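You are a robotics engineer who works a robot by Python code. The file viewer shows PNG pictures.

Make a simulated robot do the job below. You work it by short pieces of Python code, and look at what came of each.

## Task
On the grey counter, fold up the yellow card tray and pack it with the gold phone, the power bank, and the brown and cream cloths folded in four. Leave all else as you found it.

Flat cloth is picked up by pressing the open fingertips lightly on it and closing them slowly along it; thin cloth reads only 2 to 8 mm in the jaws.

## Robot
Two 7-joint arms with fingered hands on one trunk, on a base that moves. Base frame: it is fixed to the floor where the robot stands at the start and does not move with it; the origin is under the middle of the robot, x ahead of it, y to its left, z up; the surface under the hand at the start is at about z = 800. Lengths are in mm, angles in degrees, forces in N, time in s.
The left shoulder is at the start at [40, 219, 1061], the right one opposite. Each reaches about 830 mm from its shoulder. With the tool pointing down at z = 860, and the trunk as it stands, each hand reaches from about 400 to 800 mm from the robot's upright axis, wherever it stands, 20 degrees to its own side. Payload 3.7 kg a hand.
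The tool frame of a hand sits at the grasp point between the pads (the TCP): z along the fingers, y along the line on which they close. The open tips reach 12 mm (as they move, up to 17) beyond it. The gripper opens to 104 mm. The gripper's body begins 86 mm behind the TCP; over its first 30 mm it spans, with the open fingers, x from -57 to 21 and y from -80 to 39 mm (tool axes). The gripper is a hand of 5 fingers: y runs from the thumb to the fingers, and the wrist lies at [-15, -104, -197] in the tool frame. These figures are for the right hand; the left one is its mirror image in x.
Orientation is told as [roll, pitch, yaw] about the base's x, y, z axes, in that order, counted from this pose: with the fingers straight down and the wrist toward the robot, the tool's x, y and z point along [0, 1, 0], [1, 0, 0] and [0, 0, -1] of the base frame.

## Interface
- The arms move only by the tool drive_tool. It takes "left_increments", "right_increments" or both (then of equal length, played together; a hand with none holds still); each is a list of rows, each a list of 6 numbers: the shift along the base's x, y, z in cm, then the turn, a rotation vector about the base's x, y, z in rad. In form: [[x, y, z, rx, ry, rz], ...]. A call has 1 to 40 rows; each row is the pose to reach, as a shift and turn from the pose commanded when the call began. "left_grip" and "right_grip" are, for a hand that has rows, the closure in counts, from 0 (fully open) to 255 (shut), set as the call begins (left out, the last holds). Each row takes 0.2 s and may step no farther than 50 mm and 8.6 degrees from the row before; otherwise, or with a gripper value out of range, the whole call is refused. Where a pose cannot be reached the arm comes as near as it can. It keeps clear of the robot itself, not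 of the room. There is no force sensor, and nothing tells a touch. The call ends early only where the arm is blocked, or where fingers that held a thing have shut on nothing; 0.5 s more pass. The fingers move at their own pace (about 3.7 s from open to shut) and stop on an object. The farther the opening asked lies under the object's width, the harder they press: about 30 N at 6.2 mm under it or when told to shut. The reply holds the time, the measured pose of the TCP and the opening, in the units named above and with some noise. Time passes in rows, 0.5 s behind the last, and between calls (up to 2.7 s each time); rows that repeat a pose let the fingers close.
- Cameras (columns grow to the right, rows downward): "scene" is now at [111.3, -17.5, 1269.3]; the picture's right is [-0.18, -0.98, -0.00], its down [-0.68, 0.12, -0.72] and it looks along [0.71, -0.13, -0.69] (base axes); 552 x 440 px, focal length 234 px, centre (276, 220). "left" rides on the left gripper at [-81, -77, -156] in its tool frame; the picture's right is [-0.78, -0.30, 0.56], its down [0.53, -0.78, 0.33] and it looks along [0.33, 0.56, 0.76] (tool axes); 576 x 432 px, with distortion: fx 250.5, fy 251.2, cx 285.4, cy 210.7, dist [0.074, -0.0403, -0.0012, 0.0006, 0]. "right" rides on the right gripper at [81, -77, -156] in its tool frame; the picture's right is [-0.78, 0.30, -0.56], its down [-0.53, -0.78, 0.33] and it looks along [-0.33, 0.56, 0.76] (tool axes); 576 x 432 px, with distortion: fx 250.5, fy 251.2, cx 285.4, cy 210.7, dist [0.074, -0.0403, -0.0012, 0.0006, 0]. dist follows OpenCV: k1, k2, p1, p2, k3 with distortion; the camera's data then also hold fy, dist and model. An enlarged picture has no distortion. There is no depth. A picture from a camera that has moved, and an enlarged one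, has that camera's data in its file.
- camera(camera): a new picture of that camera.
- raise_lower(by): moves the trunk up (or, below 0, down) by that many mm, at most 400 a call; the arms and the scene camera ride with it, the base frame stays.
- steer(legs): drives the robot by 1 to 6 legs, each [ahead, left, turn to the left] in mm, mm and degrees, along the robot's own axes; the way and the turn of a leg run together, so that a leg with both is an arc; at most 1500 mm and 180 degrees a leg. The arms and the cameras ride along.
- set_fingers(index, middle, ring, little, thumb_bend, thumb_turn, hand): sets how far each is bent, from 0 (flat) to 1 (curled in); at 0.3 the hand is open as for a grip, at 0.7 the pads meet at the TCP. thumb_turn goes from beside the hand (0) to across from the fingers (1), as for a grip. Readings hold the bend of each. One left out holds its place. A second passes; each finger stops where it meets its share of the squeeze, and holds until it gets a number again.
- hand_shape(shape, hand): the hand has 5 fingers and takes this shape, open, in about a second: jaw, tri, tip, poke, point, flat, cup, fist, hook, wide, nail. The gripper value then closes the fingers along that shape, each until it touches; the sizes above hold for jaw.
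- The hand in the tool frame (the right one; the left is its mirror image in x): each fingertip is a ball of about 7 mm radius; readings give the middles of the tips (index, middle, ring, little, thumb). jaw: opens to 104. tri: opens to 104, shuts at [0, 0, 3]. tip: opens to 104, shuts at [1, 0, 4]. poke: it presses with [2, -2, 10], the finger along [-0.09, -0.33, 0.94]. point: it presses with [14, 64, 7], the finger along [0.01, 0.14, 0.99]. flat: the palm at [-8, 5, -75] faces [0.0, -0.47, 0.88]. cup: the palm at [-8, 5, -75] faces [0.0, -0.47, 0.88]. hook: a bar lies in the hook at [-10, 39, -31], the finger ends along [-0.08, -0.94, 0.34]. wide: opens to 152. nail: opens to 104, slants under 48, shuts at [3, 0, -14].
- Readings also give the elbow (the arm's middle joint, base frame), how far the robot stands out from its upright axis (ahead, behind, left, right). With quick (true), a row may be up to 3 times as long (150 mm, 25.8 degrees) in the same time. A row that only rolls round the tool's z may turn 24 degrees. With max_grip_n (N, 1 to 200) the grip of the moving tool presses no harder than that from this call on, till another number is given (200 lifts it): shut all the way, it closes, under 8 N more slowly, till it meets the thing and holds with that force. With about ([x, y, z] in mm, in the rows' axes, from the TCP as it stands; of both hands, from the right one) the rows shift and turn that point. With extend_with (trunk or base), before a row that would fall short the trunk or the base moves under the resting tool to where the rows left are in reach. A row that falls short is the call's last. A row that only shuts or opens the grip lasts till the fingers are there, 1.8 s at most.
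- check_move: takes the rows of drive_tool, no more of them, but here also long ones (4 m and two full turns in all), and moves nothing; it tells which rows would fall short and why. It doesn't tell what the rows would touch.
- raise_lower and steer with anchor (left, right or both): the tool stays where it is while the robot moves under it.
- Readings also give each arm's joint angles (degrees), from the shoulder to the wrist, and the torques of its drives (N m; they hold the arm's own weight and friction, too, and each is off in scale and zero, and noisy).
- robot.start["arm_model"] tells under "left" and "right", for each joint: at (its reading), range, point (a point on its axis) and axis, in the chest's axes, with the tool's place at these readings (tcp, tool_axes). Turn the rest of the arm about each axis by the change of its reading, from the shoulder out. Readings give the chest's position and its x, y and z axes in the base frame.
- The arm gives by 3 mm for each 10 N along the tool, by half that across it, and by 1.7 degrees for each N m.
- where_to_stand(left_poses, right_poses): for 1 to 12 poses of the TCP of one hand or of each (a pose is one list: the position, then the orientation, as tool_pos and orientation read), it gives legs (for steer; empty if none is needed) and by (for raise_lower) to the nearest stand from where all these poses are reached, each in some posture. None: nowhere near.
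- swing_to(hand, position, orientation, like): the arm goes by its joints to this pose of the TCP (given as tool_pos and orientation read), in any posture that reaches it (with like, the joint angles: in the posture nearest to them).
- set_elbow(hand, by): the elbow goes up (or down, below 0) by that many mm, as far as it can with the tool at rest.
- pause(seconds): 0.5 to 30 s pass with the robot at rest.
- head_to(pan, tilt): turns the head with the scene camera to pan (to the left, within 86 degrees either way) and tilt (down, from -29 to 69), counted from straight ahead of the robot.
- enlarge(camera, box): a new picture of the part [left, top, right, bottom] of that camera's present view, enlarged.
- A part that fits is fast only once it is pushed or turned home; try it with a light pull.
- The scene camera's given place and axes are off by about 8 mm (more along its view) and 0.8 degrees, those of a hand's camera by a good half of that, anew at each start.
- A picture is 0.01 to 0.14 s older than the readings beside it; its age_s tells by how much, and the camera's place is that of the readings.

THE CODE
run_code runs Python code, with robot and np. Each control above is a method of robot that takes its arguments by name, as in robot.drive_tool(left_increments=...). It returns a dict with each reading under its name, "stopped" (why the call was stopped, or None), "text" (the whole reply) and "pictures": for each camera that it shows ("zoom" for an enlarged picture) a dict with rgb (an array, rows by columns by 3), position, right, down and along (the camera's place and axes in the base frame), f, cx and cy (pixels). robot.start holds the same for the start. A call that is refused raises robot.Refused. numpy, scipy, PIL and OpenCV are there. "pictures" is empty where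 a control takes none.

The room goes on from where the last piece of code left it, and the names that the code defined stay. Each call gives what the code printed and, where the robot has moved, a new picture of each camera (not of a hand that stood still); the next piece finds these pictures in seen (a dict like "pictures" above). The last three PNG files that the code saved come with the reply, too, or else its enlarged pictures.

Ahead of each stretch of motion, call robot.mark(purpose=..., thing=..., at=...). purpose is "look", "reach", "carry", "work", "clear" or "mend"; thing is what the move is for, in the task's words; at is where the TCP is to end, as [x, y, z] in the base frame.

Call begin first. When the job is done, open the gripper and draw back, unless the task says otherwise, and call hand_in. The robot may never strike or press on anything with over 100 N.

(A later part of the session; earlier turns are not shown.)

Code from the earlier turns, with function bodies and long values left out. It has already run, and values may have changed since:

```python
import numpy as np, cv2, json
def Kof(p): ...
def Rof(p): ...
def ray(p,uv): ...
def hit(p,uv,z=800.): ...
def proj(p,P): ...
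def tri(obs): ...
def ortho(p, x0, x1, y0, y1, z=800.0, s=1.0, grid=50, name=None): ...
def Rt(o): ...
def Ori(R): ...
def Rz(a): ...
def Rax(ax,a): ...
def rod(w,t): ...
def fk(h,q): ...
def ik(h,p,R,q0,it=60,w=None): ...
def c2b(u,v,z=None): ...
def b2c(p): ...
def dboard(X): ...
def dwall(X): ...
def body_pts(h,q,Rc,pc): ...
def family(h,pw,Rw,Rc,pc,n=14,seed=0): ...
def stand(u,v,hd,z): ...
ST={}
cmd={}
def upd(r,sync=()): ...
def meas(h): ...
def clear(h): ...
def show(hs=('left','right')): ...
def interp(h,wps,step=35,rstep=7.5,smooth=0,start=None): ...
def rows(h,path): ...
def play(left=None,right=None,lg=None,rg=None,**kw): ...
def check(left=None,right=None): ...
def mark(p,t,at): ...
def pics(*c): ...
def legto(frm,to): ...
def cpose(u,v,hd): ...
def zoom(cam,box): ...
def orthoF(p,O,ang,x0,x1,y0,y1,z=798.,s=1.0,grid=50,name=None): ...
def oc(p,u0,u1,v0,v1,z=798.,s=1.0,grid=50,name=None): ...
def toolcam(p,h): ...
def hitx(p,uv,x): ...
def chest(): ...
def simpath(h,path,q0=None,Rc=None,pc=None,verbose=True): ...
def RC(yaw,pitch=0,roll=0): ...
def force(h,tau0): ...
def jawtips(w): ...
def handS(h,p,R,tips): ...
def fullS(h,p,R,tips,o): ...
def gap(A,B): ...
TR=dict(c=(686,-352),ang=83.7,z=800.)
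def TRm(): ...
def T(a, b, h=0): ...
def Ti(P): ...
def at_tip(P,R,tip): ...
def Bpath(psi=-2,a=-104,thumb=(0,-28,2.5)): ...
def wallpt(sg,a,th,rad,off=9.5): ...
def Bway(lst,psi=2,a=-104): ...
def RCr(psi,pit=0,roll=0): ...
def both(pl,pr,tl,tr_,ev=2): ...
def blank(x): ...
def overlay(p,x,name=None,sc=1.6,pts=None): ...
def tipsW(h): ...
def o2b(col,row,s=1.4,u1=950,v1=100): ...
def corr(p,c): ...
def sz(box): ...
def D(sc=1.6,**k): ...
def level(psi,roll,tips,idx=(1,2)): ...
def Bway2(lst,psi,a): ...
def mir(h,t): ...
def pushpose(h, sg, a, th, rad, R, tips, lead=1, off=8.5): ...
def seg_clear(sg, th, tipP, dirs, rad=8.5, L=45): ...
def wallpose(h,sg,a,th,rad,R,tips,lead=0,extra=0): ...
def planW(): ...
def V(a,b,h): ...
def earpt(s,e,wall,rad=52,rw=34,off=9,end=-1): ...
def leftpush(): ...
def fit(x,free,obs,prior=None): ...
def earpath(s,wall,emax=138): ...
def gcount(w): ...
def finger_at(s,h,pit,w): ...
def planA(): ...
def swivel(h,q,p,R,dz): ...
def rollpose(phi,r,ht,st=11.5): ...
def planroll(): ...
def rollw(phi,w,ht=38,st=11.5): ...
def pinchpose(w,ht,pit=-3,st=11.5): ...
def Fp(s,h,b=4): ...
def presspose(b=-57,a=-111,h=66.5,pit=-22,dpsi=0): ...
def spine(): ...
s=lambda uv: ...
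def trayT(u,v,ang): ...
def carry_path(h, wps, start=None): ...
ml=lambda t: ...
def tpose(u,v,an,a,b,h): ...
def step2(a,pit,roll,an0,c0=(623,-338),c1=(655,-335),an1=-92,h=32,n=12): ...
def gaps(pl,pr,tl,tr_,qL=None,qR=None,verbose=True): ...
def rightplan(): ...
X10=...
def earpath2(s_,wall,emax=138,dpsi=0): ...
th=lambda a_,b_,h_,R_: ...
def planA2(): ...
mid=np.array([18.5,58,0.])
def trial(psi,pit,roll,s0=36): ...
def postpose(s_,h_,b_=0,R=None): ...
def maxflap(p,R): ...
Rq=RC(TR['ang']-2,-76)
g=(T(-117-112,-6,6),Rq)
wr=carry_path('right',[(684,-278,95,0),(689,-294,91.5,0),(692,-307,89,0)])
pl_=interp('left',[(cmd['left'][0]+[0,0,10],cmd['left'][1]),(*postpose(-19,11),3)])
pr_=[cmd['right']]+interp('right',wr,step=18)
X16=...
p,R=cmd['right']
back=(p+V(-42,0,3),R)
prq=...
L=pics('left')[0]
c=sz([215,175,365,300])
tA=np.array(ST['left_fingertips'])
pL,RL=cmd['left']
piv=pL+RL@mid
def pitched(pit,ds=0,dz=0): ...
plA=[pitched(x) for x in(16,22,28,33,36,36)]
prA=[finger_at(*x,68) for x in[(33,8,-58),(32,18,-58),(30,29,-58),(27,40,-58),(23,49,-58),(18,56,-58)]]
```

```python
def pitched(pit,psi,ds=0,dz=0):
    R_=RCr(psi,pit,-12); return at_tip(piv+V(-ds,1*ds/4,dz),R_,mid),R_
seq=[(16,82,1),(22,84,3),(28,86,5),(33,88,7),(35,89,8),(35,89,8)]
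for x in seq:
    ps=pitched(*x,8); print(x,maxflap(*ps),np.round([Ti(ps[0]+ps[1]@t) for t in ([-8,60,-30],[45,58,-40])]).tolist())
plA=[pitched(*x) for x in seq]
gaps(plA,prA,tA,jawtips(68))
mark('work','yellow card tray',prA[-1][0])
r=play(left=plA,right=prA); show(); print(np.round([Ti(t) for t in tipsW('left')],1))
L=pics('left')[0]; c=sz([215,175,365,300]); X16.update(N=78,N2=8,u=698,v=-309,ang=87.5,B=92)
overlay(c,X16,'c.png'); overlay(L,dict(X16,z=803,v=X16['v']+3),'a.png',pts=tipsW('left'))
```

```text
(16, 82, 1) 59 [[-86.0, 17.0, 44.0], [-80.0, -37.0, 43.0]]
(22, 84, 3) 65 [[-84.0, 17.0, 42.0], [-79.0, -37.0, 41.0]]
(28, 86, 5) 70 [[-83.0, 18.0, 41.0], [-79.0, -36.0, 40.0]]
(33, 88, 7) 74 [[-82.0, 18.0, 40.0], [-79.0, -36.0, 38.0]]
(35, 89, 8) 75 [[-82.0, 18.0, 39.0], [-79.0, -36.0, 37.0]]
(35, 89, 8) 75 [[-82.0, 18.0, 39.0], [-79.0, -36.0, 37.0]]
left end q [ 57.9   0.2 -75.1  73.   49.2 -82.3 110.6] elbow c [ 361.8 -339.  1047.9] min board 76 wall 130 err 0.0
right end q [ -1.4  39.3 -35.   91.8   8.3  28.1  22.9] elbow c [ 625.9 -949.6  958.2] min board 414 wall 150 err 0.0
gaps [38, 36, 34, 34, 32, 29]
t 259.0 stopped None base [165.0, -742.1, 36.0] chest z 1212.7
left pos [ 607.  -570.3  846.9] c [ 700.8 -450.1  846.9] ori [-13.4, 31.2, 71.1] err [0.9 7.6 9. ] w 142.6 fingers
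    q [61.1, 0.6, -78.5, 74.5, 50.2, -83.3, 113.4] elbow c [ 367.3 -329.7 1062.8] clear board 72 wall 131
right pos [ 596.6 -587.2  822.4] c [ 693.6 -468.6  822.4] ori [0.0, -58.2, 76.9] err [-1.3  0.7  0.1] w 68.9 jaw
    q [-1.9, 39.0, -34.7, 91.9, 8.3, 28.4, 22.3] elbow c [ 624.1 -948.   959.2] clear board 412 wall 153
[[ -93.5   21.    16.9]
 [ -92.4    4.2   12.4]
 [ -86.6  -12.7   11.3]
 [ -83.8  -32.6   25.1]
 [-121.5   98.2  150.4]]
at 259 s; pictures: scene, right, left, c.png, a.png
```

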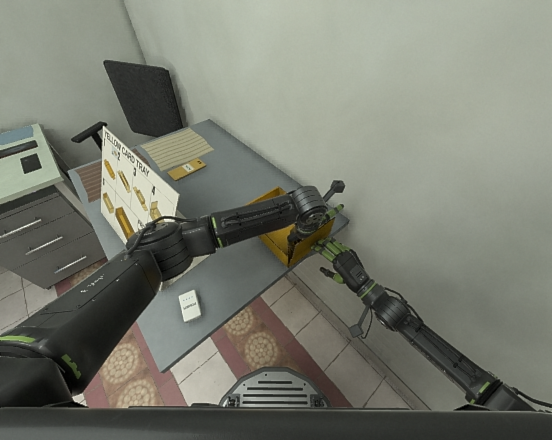

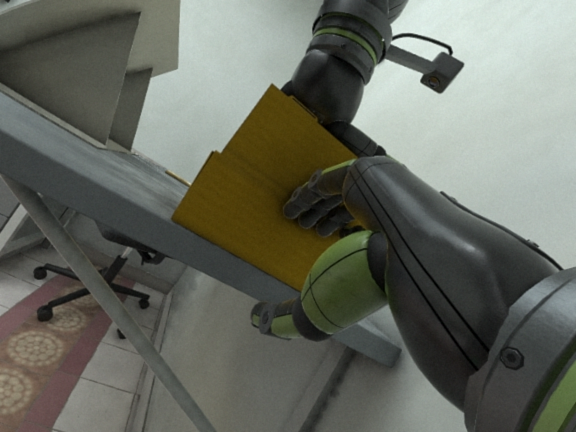

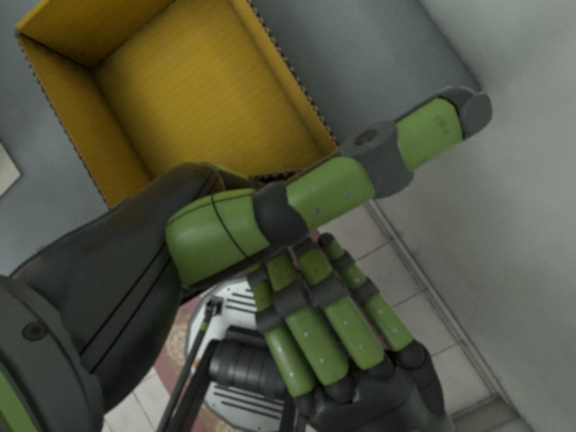

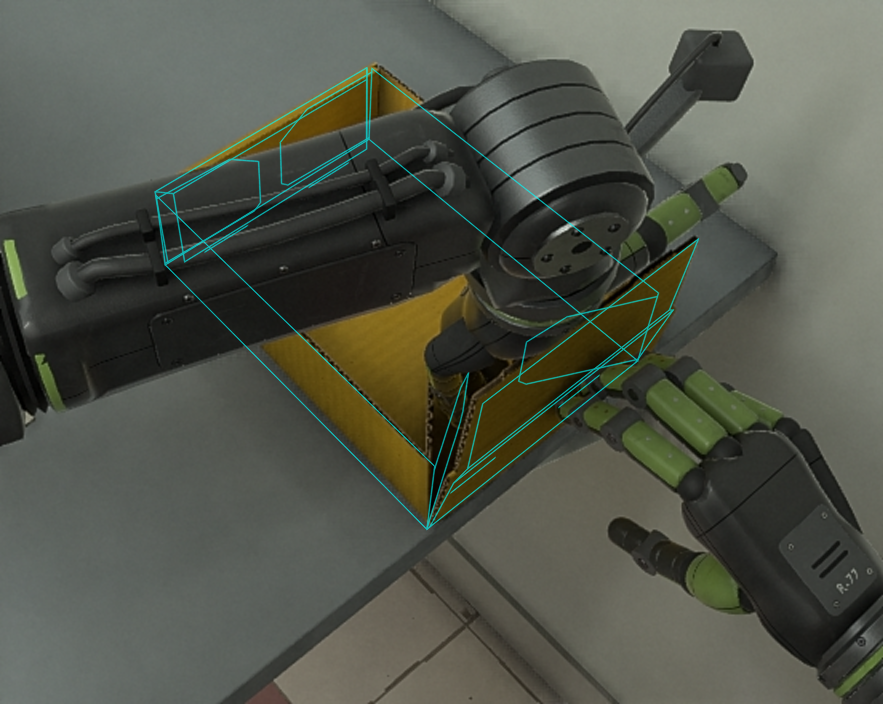

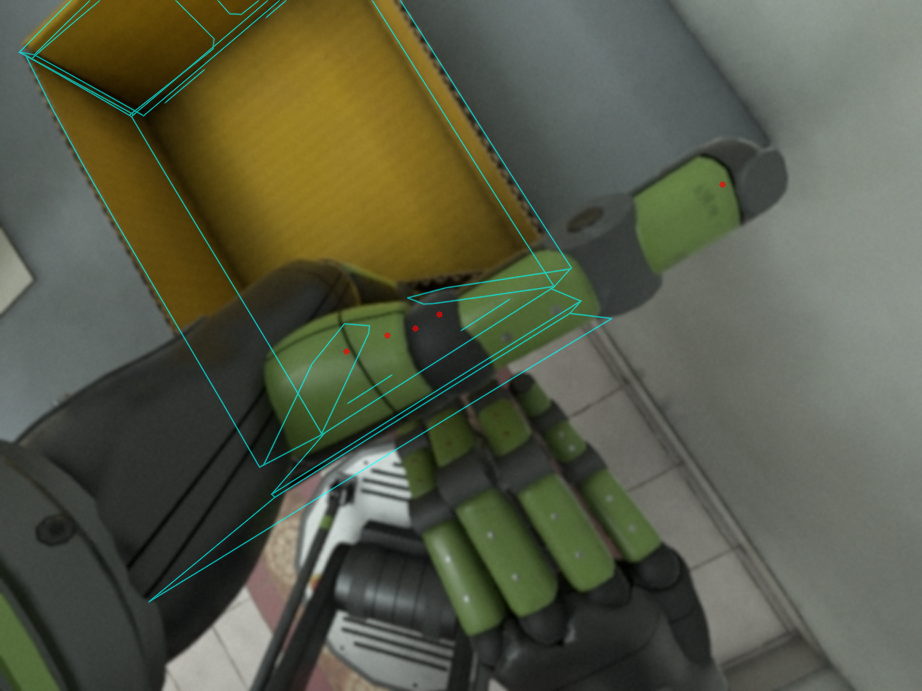

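```python
def pitched(pit,psi,ds=0,dz=0):
    R_=RCr(psi,pit,-12); return at_tip(piv+V(-ds,2,dz),R_,mid),R_
seq=[(33,88,6,1),(30,87,6,2),(27,86,7,4),(25,85,9,6),(24,85,13,7.5),(23,85,17,9),(22,85,21,11),(22,85,25,16),(22,85,32,30),(22,85,38,52),(22,84,36,80)]
plE=[pitched(*x) for x in seq]
print([maxflap(*x) for x in plE])
prE=[finger_at(*x,68) for x in[(25,42,-58),(31,22,-58),(34,4,-58),(36,-4,-58)]]
gaps(plE,prE,tA,jawtips(68))
mark('clear','yellow card tray',plE[-1][0])
r=play(left=plE,right=prE); show(); print(np.round([Ti(t) for t in tipsW('left')],1))
L=pics('left')[0]; c=sz([215,175,365,300]); X16.update(N=42,N2=8,eNB=87,eNW=87)
overlay(c,X16,'c.png'); overlay(L,dict(X16,z=803,v=X16['v']+3),'a.png',pts=tipsW('left'))
```

```text
[73, 70, 67, 65, 63, 61, 63, 62, 72, 90, 90]
left end q [ 66.2  -4.8 -80.7  83.2  45.9 -95.3 121.3] elbow c [ 393.7 -344.8 1089.8] min board 74 wall 130 err 0.1
right end q [ -0.8  35.2 -37.2  77.5   6.5  39.9  21.6] elbow c [ 612.8 -934.1  947.2] min board 423 wall 150 err 0.0
gaps [33, 34, 34, 35, 32, 29, 26, 25, 30, 45, 70]
t 262.3 stopped None base [165.0, -742.1, 36.0] chest z 1211.9
left pos [ 595.7 -611.2  906.6] c [ 697.1 -492.4  906.6] ori [-13.0, 21.6, 68.9] err [-0.4  0.6  0. ] w 142.6 fingers
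    q [72.4, -3.6, -87.4, 84.8, 53.0, -90.8, 126.5] elbow c [ 398.8 -329.9 1118. ] clear board 71 wall 138
right pos [ 594.3 -604.6  761.9] c [ 694.5 -486.2  761.9] ori [0.1, -58.2, 76.8] err [ 0.5  0.9 -0.4] w 68.3 jaw
    q [-1.4, 35.1, -36.8, 78.4, 6.5, 39.5, 21.2] elbow c [ 612.6 -934.9  945.9] clear board 443 wall 152
[[-132.    21.6   85. ]
 [-129.5    5.    80.6]
 [-127.   -11.8   80.1]
 [-121.5  -31.7   94.2]
 [-184.9   95.3  212.8]]
at 262 s; pictures: scene, right, left, c.png, a.png
```

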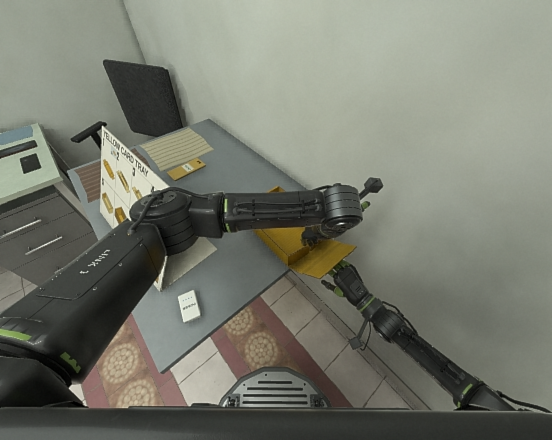

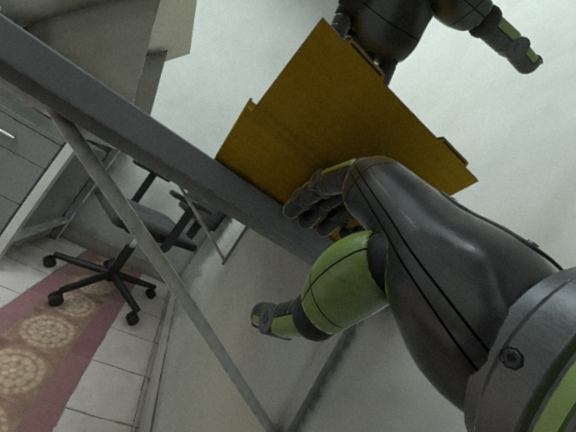

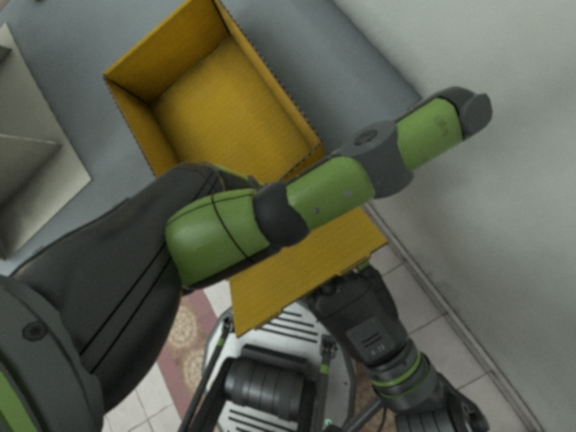

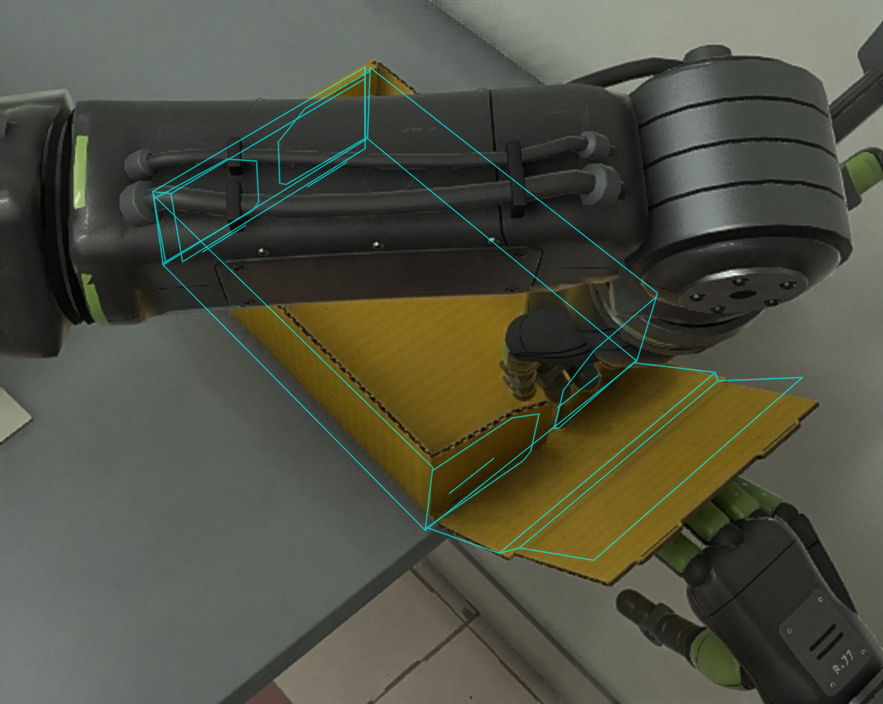

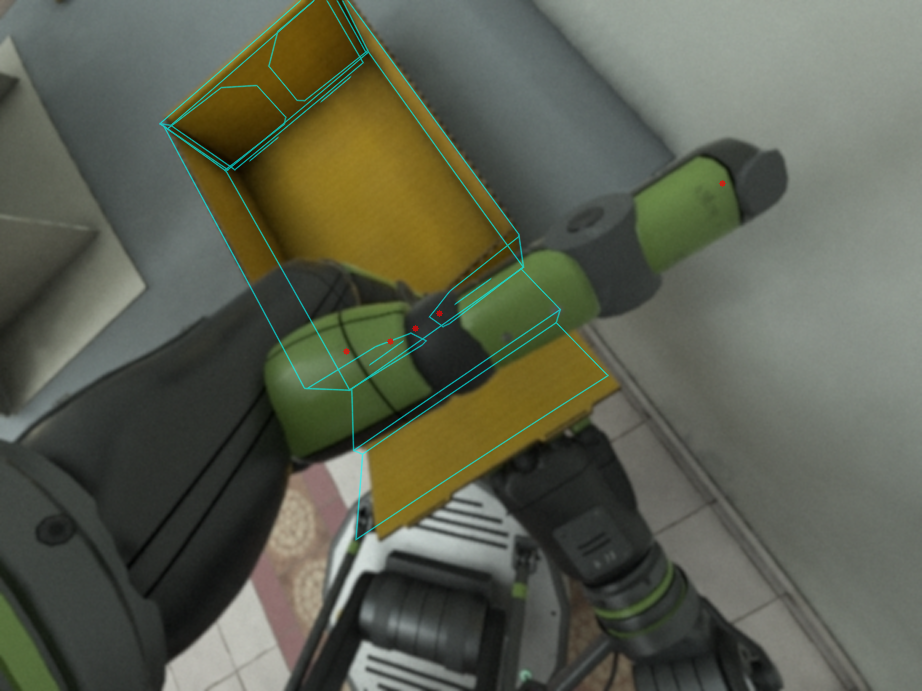

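```python
X17=fit(dict(X16,N=35),['u','v','ang','N','N2','B','eNB'],[(c,D(wFW=(376,62),cNB=(436,527),wNB=(432,456),oNB=(508,558),iNB=(610,583),iNW=(819,403),oNW=(716,374),eNB2=(548,402)))])
TR.update(c=(X17['u'],X17['v']+3),ang=X17['ang'],z=803.)
tl=ml(jawtips(66)); Rh=level(66,-8,tl); HL=(at_tip(T(3,-15,7),Rh,tl[4]),Rh)
ph=interp('left',[(HL[0]+[0,0,75],Rh)],step=30)
gaps(ph,[cmd['right']],tl,jawtips(68))
mark('reach','yellow card tray',HL[0])
r=play(left=ph,lg=gcount(66)); show(('left',)); print(ST['left_fingertips'],ST['left_bend'])
c=sz([215,175,365,300]); overlay(c,X17,'c.png',pts=tipsW('left'))
```

```text
{'u': 703.5, 'v': -307.3, 'ang': 87.2, 'N': 35.9, 'N2': 4.2, 'B': 91.0, 'eNB': 85.8} res [0.5 4.9 2.  1.5 1.2 0.7 3.4 3.4]
left end q [ 77.9  10.9 -97.6  75.3  39.8 -71.5  99.9] elbow c [ 345.8 -270.9 1144.3] min board 40 wall 137 err 0.0
right end q [ -1.2  35.3 -37.   78.2   6.4  39.5  21.4] elbow c [ 613.8 -935.4  946. ] min board 445 wall 151 err 0.0
gaps [74, 81, 90, 100, 111, 127, 147, 170]
t 264.4 stopped None base [165.0, -742.1, 36.0] chest z 1211.7
left pos [ 644.5 -385.2  889.3] c [ 703.9 -261.3  889.3] ori [-7.9, -2.2, 55.8] err [-0.5  1.8  0.2] w 67.0 jaw
    q [78.3, 11.3, -97.8, 76.1, 40.0, -71.9, 100.2] elbow c [ 343.9 -268.8 1146. ] clear board 40 wall 153
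[[-6.1, 40.0, 3.5], [11.0, 39.9, 3.3], [27.7, 41.2, -0.7], [41.9, 39.7, -11.4], [-0.4, -40.6, 2.8]] [0.44, 0.45, 0.44, 0.46, 0.44, 0.99]
at 264 s; pictures: scene, left, c.png
```

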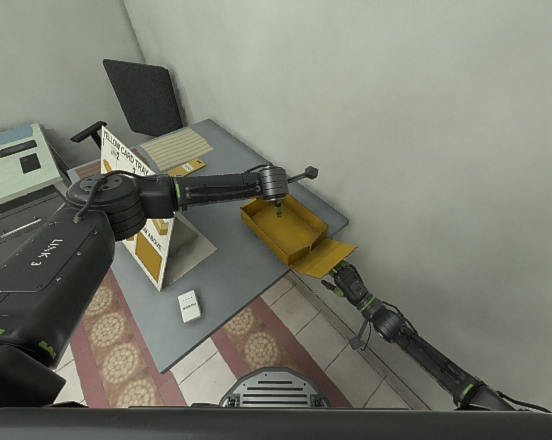

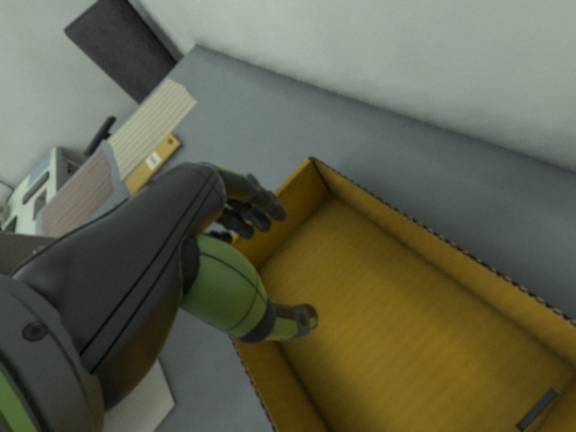

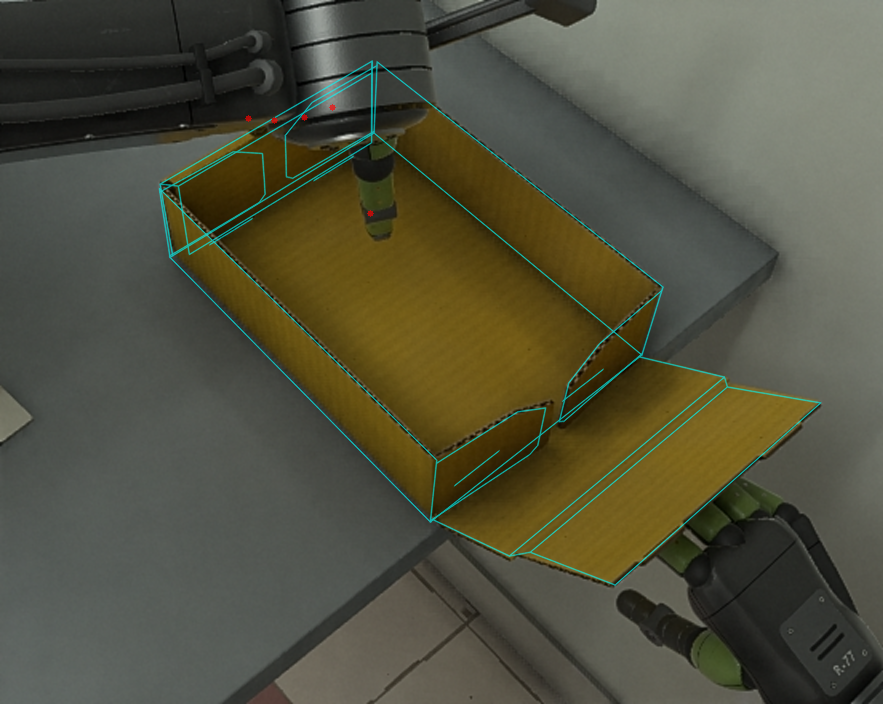

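```python
plh=interp('left',[(HL[0]+[0,0,12],Rh),(HL[0]+[0,0,0],Rh),(HL[0]+[0,0,-8],Rh)],step=32)
TR.update(c=(703.5,-307.3),ang=87.2,z=799.); RP=planroll(); A_=planA2()
mark('work','yellow card tray',RP[0][0])
pr_=[cmd['right']]*(len(plh)-1)+interp('right',[finger_at(34,12,-58,68),finger_at(31,26,-58,68)],step=16)
r=play(left=plh,right=pr_); show(); e=meas('left')[0]-cmd['left'][0]
if e[2]<13 and not r['stopped']:
    pr_=interp('right',A_[5:],step=22); gaps([cmd['left']],pr_,tl,jawtips(68))
    r=play(right=pr_); show()
c=sz([215,175,365,300]); overlay(c,dict(X17,N=90,N1=25,N2=25),'c.png',pts=tipsW('right'))
```

```text
t 266.7 stopped None base [165.0, -742.1, 36.0] chest z 1211.8
left pos [ 645.6 -386.   814.9] c [ 705.1 -261.9  814.9] ori [-8.1, -1.7, 55.7] err [0.6 1.  8.8] w 66.2 jaw
    q [71.0, 7.8, -100.5, 66.2, 35.0, -63.9, 101.6] elbow c [ 350.6 -288.7 1105.9] clear board 34 wall 151
right pos [ 599.3 -599.   792.6] c [ 698.4 -479.8  792.6] ori [0.1, -58.3, 76.9] err [-0.5  0.8  0.3] w 68.8 jaw
    q [-1.6, 37.7, -35.7, 85.1, 7.4, 34.4, 22.3] elbow c [ 620.4 -943.8  954.1] clear board 432 wall 148
left end q [  69.9    6.8 -101.1   64.4   33.9  -63.   102.2] elbow c [ 352.4 -295.1 1100.5] min board 37 wall 150 err 0.0
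right end q [  3.7  34.7 -33.3  97.3   8.8  15.9  22.1] elbow c [ 626.9 -917.9  947. ] min board 363 wall 146 err 0.0
gaps [124, 112, 100, 85, 69, 54, 38]
t 268.5 stopped None base [165.0, -742.1, 36.0] chest z 1212.0
left pos [ 646.  -383.9  815.6] c [ 705.1 -259.7  815.6] ori [-8.1, -1.8, 55.8] err [1.  3.1 9.5] w 63.1 jaw
    q [71.0, 7.9, -100.4, 66.1, 35.0, -63.8, 101.5] elbow c [ 350.3 -288.  1106. ] clear board 33 wall 151
right pos [ 616.3 -536.3  875.4] c [ 703.7 -415.   875.4] ori [-0.4, -59.5, 73.9] err [0.6 0.8 0.9] w 68.6 jaw
    q [3.2, 34.4, -32.8, 97.7, 8.7, 16.0, 21.6] elbow c [ 625.6 -917.6  946. ] clear board 362 wall 152
at 269 s; pictures: scene, right, left, c.png
```

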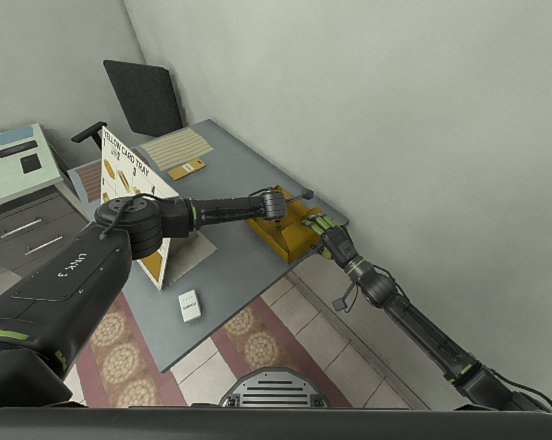

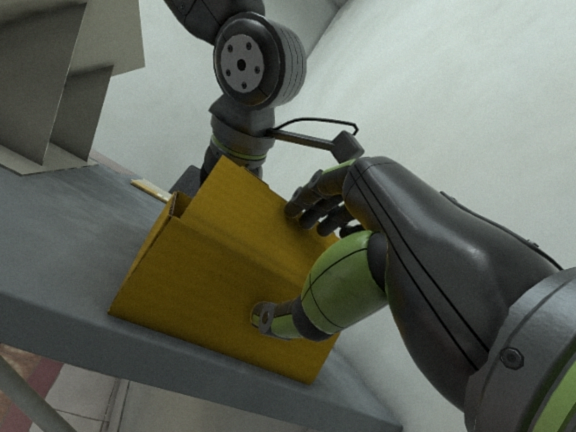

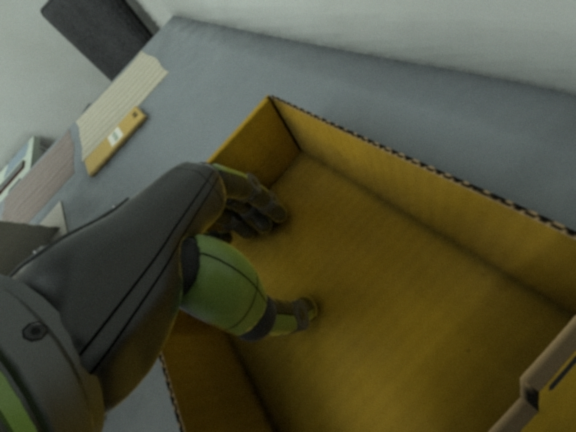

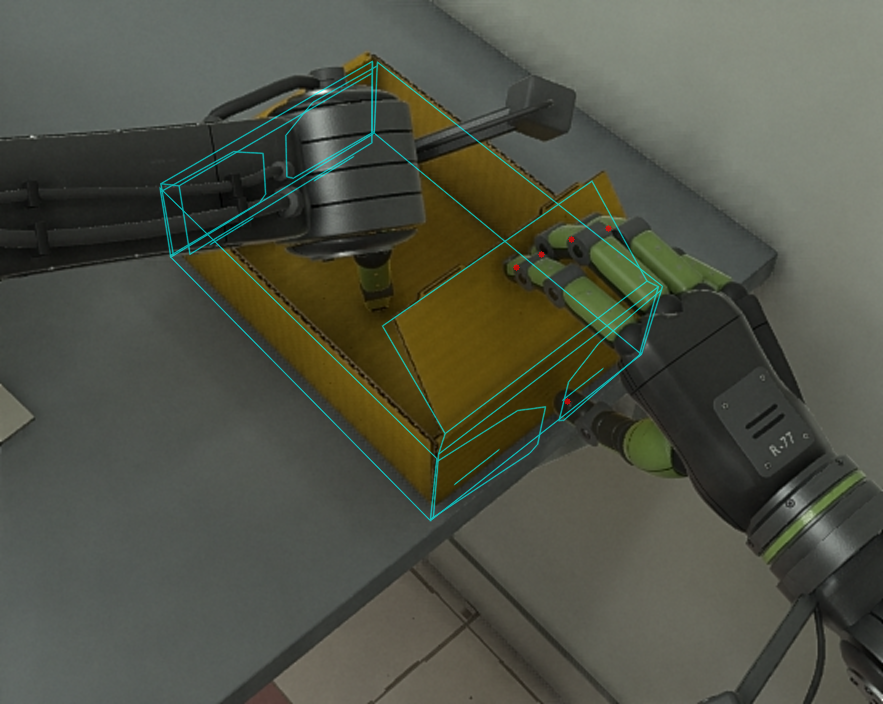

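```python
Rr_=pics('right')[0]; b=zoom('right',[95,140,355,400])
overlay(b,None,'b.png')
X18=fit(dict(X17,N=90,N1=22,N2=22),['u','v','z','ang','N','N1','N2'],[(Rr_,D(1,cNB=(108.5,313),cNW=(311.5,384),oNB=(169.5,215.5),iNB=(222,158.5))),(c,D(cNB=(433,510),iNB=(395,317),iNW=(606,171),wFW=(372,54)))])
overlay(Rr_,X18,'a.png',pts=tipsW('right'))
TR.update(c=(X18['u'],X18['v']),ang=X18['ang'],z=X18['z']); print(np.round([Ti(t) for t in tipsW('right')],1))
```

```text
{'u': 707.8, 'v': -302.2, 'z': 798.5, 'ang': 88.0, 'N': 115.9, 'N1': -110.9, 'N2': 106.1} res [1.8 0.2 2.6 2.  0.6 1.2 2.3 1. ]
[[ -88.1   -4.1  111.1]
 [ -89.5   12.7  109.3]
 [ -94.1   29.4  112.1]
 [-104.9   43.2  119. ]
 [-132.    -1.6   39.2]]
at 269 s; pictures: b.png, a.png
```

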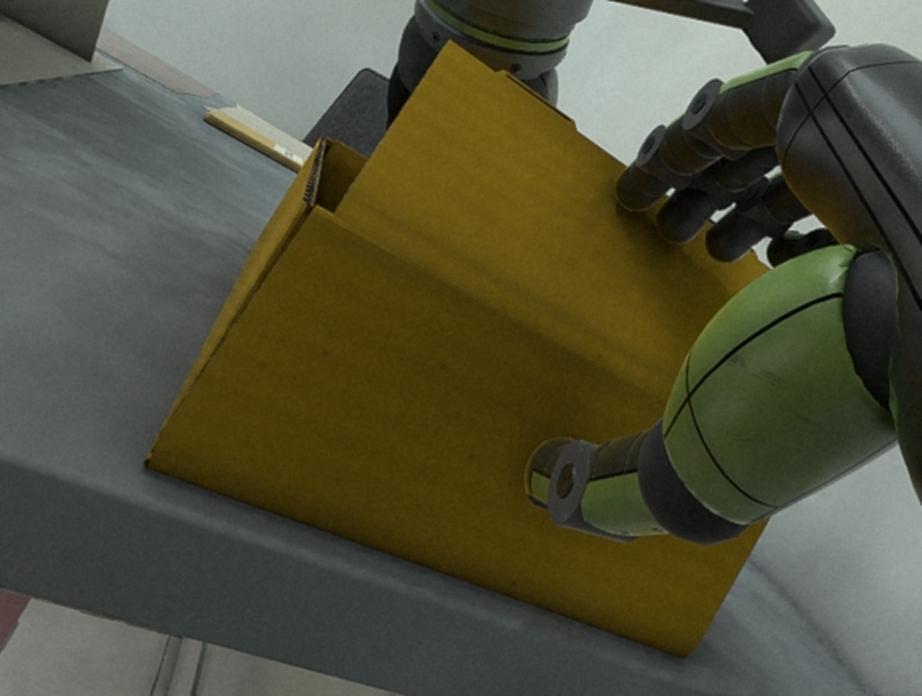

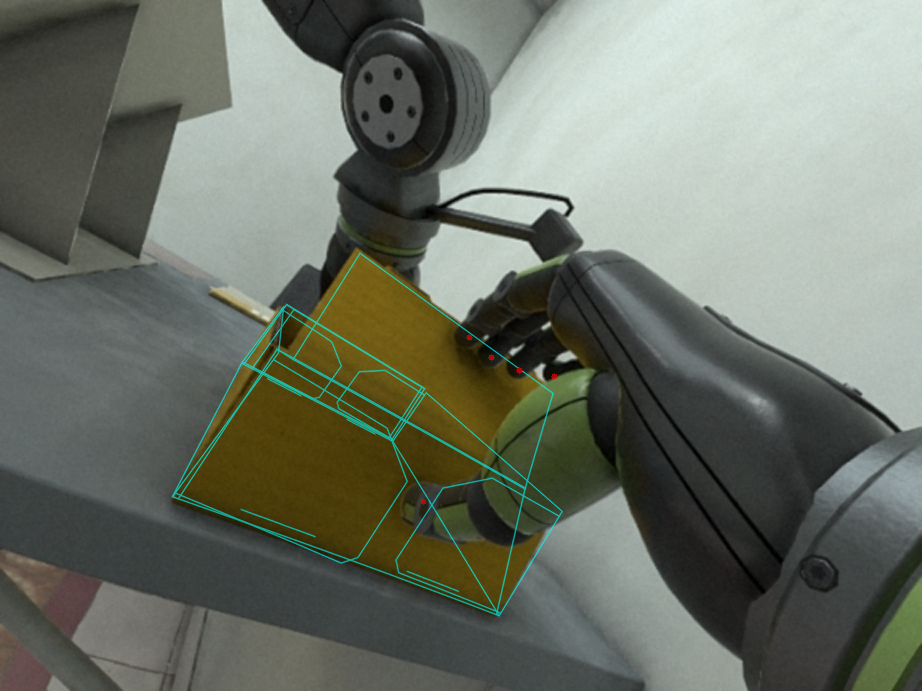

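```python
TR.update(c=(707.5,-302.5),ang=88.,z=799.); RP=planroll()
s1=interp('right',[RP[1][:2]],step=15)
s2=interp('right',[rollw(90,55)[:2],rollw(105,55)[:2]],step=15,start=s1[-1])
s3=interp('right',[rollw(120,44)[:2],rollw(135,44)[:2]],step=15,start=s2[-1])
print(len(s1),len(s2),len(s3))
gaps([cmd['left']],s1+s2+s3+[pinchpose(31,29),pinchpose(18,24)],tl,jawtips(55)); check(right=s1+s2+s3+[pinchpose(31,29),pinchpose(18,24)])
mark('work','yellow card tray',s3[-1][0])
r=play(right=s1)
r=play(right=s2,rg=gcount(55),max_grip_n=25); show()
c=sz([215,175,365,300]); overlay(c,dict(X18,z=799,N=90,N1=52,N2=52),'c.png',pts=tipsW('right'))
b=zoom('right',[130,100,390,360]); overlay(b,None,'b.png')
```

```text
3 3 4
left end q [  69.9    6.8 -101.    64.5   33.8  -63.1  102.3] elbow c [ 352.4 -294.5 1100.3] min board 36 wall 150 err 0.0
right end q [ 49.1  41.4 -71.8  99.9  44.6 -47.1  22.7] elbow c [ 754.4 -818.2 1053.7] min board 283 wall 91 err 0.0
gaps [39, 34, 29, 29, 21, 15, 17, 15, 15, 10, 21, 29]
right every row is in reach
right fingertips at the last pose, as now bent (base frame): [[626.0, -494.0, 824.0], [642.0, -500.0, 824.0], [659.0, -504.0, 828.0], [673.0, -507.0, 841.0], [610.0, -576.0, 821.0]]
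t 270.9 stopped None base [165.0, -742.0, 36.0] chest z 1212.3
left pos [ 647.2 -383.8  815.3] c [ 706.3 -259.4  815.3] ori [-8.1, -2.4, 55.9] err [2.2 3.2 9.2] w 63.2 jaw
    q [71.0, 7.8, -100.6, 66.4, 34.1, -64.1, 102.4] elbow c [ 350.4 -288.8 1105.9] clear board 33 wall 150
right pos [ 625.7 -521.8  854.6] c [ 710.3 -399.   854.6] ori [-0.2, -25.5, 74.6] err [0.8 1.  0.1] w 54.2 jaw
    q [32.0, 44.7, -57.7, 105.6, 26.5, -27.0, 26.5] elbow c [ 727. -871. 1017.] clear board 326 wall 121
at 271 s; pictures: scene, right, left, c.png, b.png
```

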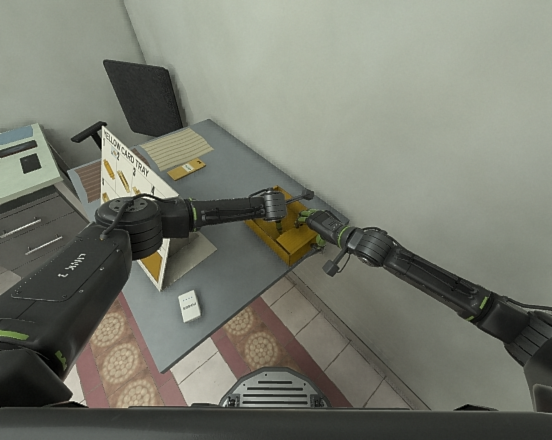

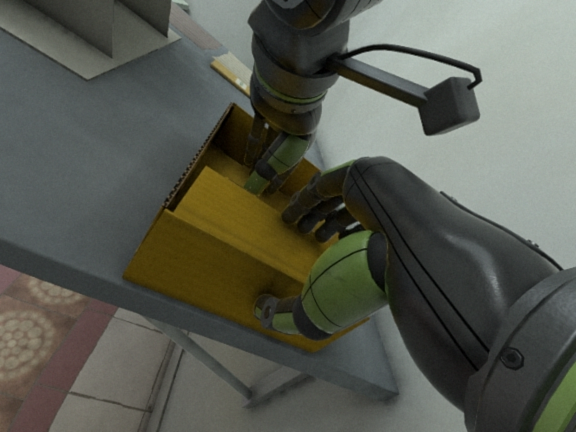

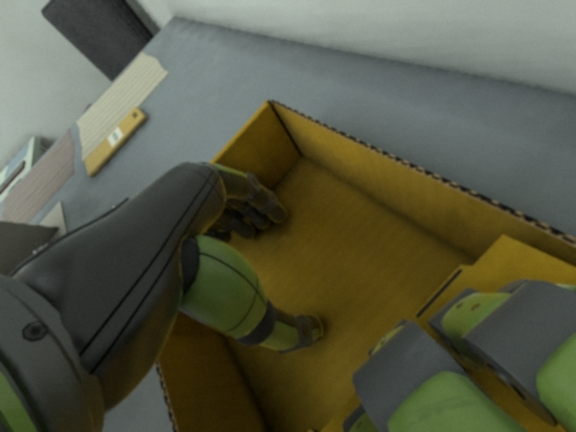

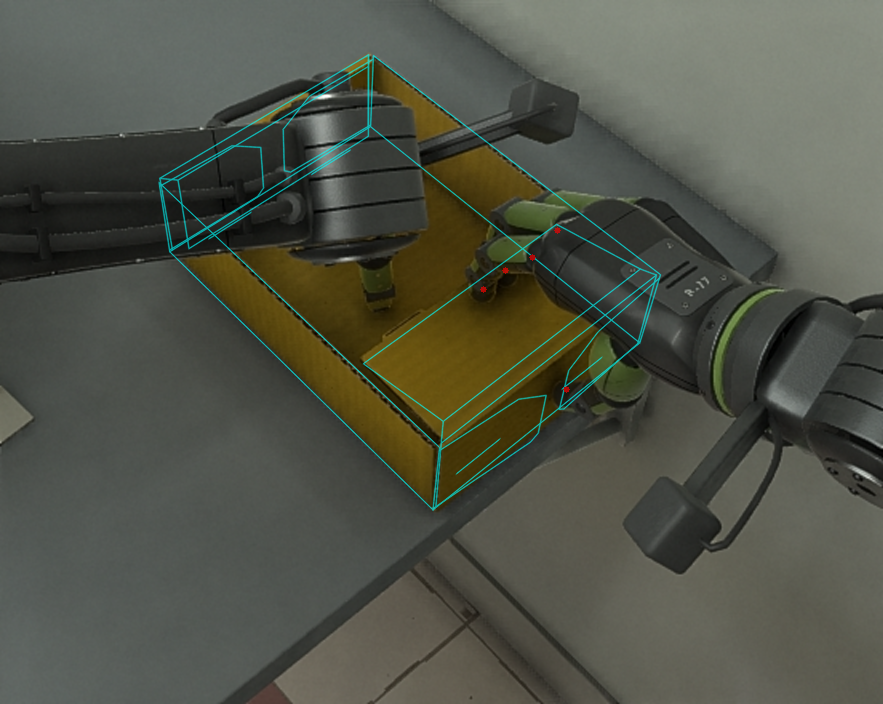

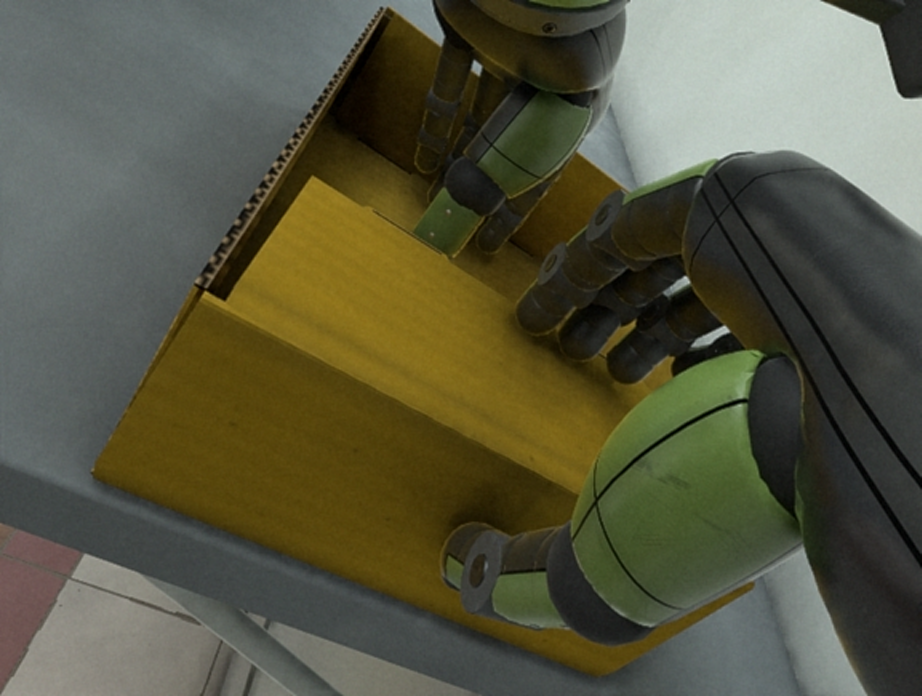

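```python
mark('work','yellow card tray',pinchpose(18,24)[0])
r=play(right=s3,rg=gcount(44),max_grip_n=25); show(('right',))
ok=abs(ST['right_width']-44)<5 and not r['stopped']
if ok:
    r=play(right=interp('right',[(*pinchpose(31,29),3)]),rg=gcount(31)); show(('right',))
    ok=abs(ST['right_width']-31)<5 and not r['stopped']
if ok:
    r=play(right=interp('right',[(*pinchpose(18,24),2),(*pinchpose(9,22),2)]),rg=255); show()
c=sz([215,175,365,300]); overlay(c,dict(X18,z=799,N=90,N1=90,N2=90),'c.png',pts=tipsW('right'))
b=zoom('right',[130,100,390,360]); overlay(b,None,'b.png')
```

```text
t 272.5 stopped None base [164.9, -742.2, 36.0] chest z 1212.2
right pos [ 624.7 -524.6  842.6] c [ 709.8 -402.   842.6] ori [-0.3, -3.9, 74.7] err [ 0.1 -0.6  1. ] w 43.4 jaw
    q [47.6, 39.4, -66.6, 100.3, 44.6, -50.7, 20.2] elbow c [ 750.2 -811.  1045. ] clear board 282 wall 97
t 273.7 stopped None base [165.0, -742.1, 36.0] chest z 1212.1
right pos [ 623.1 -531.   833.9] c [ 709.4 -408.6  833.9] ori [-0.1, -2.8, 74.7] err [ 0.2 -0.8  2.2] w 34.1 jaw
    q [47.0, 39.7, -67.0, 99.9, 44.9, -50.7, 19.8] elbow c [ 749.6 -813.1 1044.1] clear board 287 wall 98
t 275.1 stopped None base [165.0, -742.0, 36.0] chest z 1212.1
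left pos [ 645.9 -384.7  815.3] c [ 705.2 -260.6  815.3] ori [-8.2, -1.6, 55.8] err [0.9 2.3 9.2] w 66.1 jaw
    q [71.0, 7.9, -100.4, 66.1, 35.1, -63.7, 101.5] elbow c [ 350.3 -287.7 1105.9] clear board 33 wall 152
right pos [ 620.8 -538.2  830.4] c [ 708.5 -416.1  830.4] ori [-0.1, -3.4, 74.8] err [0.9 2.6 6.2] w 23.6 jaw
    q [45.7, 41.1, -66.8, 101.3, 44.1, -49.4, 20.0] elbow c [ 749.7 -823.2 1043.1] clear board 295 wall 99
at 275 s; pictures: scene, right, left, c.png, b.png
```

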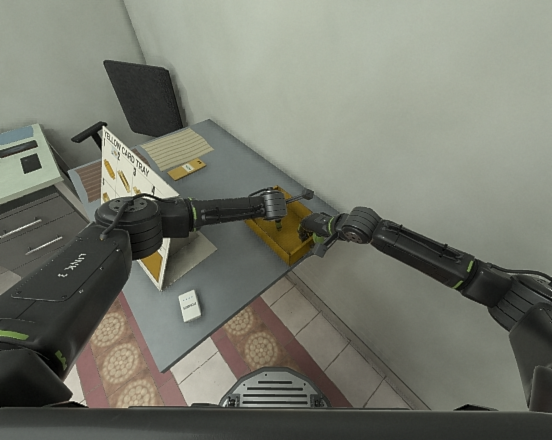

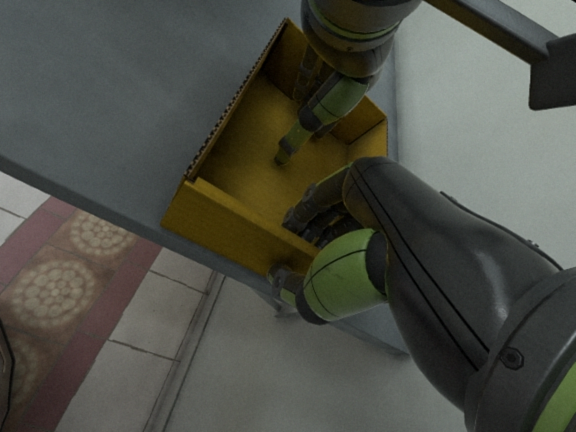

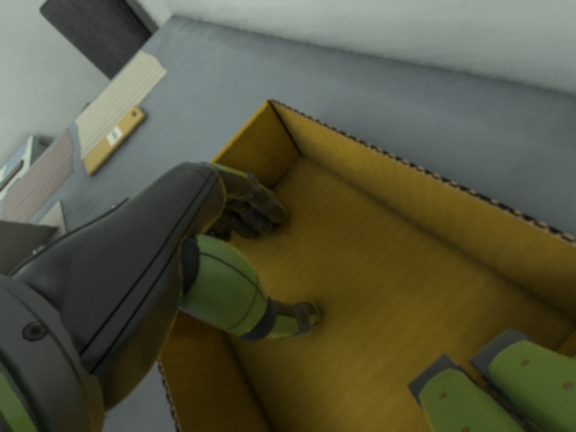

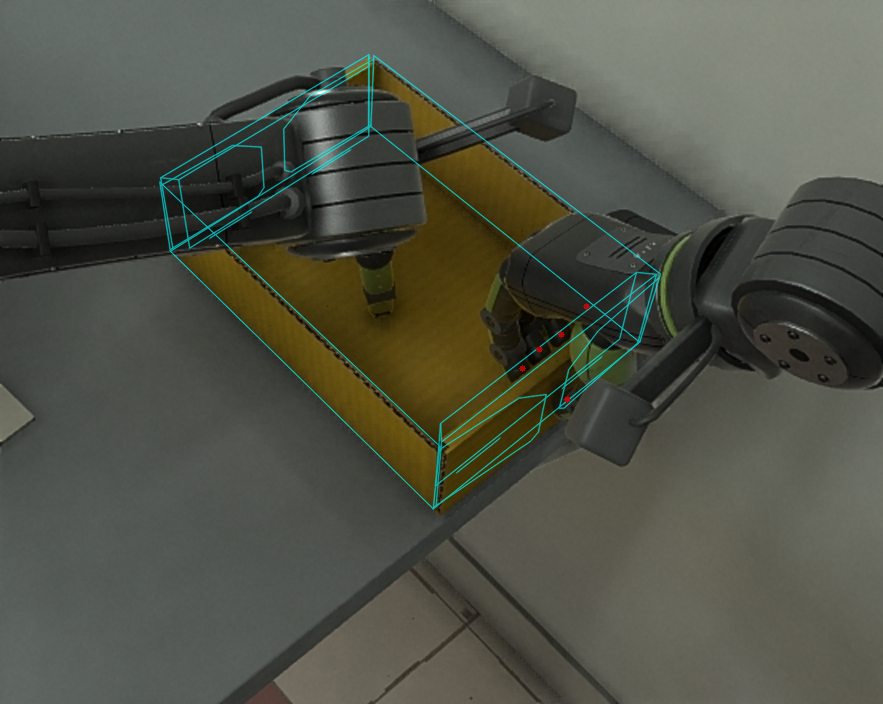

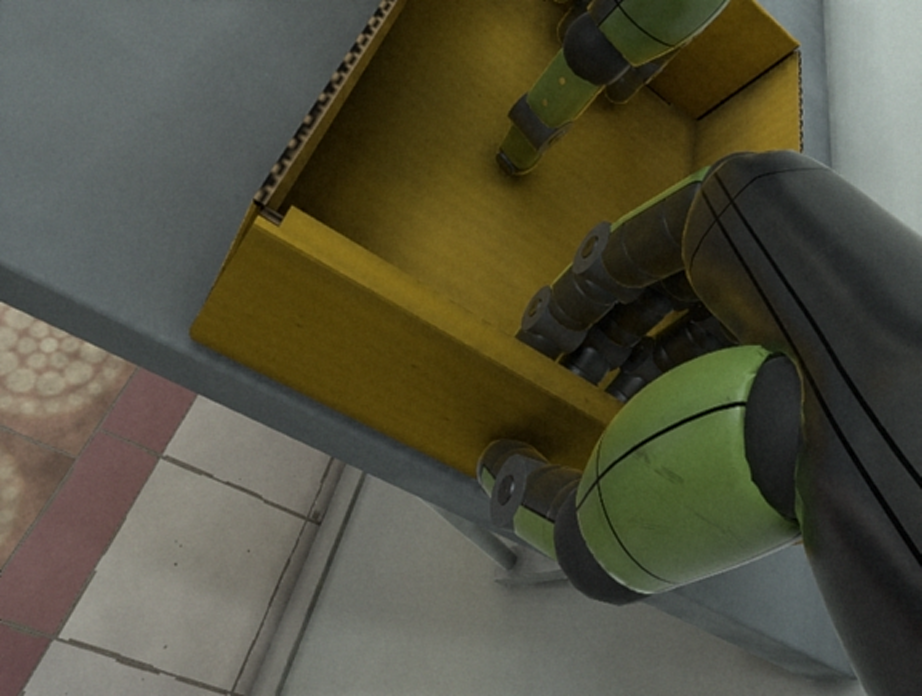

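```python
print(ST['right_fingertips'],np.round([Ti(t) for t in tipsW('right')],1))
p,R=cmd['right']
mark('work','yellow card tray',p+[0,0,7])
r=play(right=[(p+[0,0,4],R),(p+[0,0,7],R),(p+[0,0,7],R)]); show(); print(ST['right_fingertips'],np.round([Ti(t) for t in tipsW('right')],1))
b=zoom('right',[130,100,390,360]); overlay(b,None,'b.png')
a=zoom('right',[165,150,245,215]); overlay(a,None,'a.png')
```

```text
[[4.4, 15.9, 3.0], [-10.5, 18.6, 1.9], [-25.9, 17.8, -0.3], [-42.6, 17.8, -11.9], [-0.3, -13.9, 1.2]] [[ -97.2    1.3   29.3]
 [ -95.3   16.3   30.6]
 [ -96.9   31.7   32.8]
 [ -98.4   48.3   44.4]
 [-127.3    4.6   29.4]]
t 276.1 stopped None base [165.0, -742.1, 36.0] chest z 1211.9
left pos [ 646.8 -384.3  815.1] c [ 706.  -260.   815.1] ori [-8.2, -1.7, 55.8] err [1.8 2.7 9. ] w 64.6 jaw
    q [71.0, 7.9, -100.4, 66.4, 34.9, -64.0, 101.8] elbow c [ 350.3 -287.7 1105.9] clear board 32 wall 151
right pos [ 620.4 -538.7  831.4] c [ 708.2 -416.6  831.4] ori [0.0, -3.0, 75.0] err [0.5 2.1 0.2] w 22.9 jaw
    q [45.8, 41.3, -66.7, 101.8, 44.4, -50.0, 20.0] elbow c [ 749.6 -823.3 1043.9] clear board 295 wall 98
[[4.4, 15.9, 3.0], [-11.3, 17.1, 2.3], [-27.6, 16.7, -0.1], [-42.6, 17.8, -11.9], [0.1, -13.6, 0.9]] [[ -97.8    1.    30.2]
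 [ -97.3   16.7   31. ]
 [ -98.6   33.    33.4]
 [ -98.7   48.    45.2]
 [-127.5    4.    30.8]]
at 276 s; pictures: scene, b.png, a.png
```

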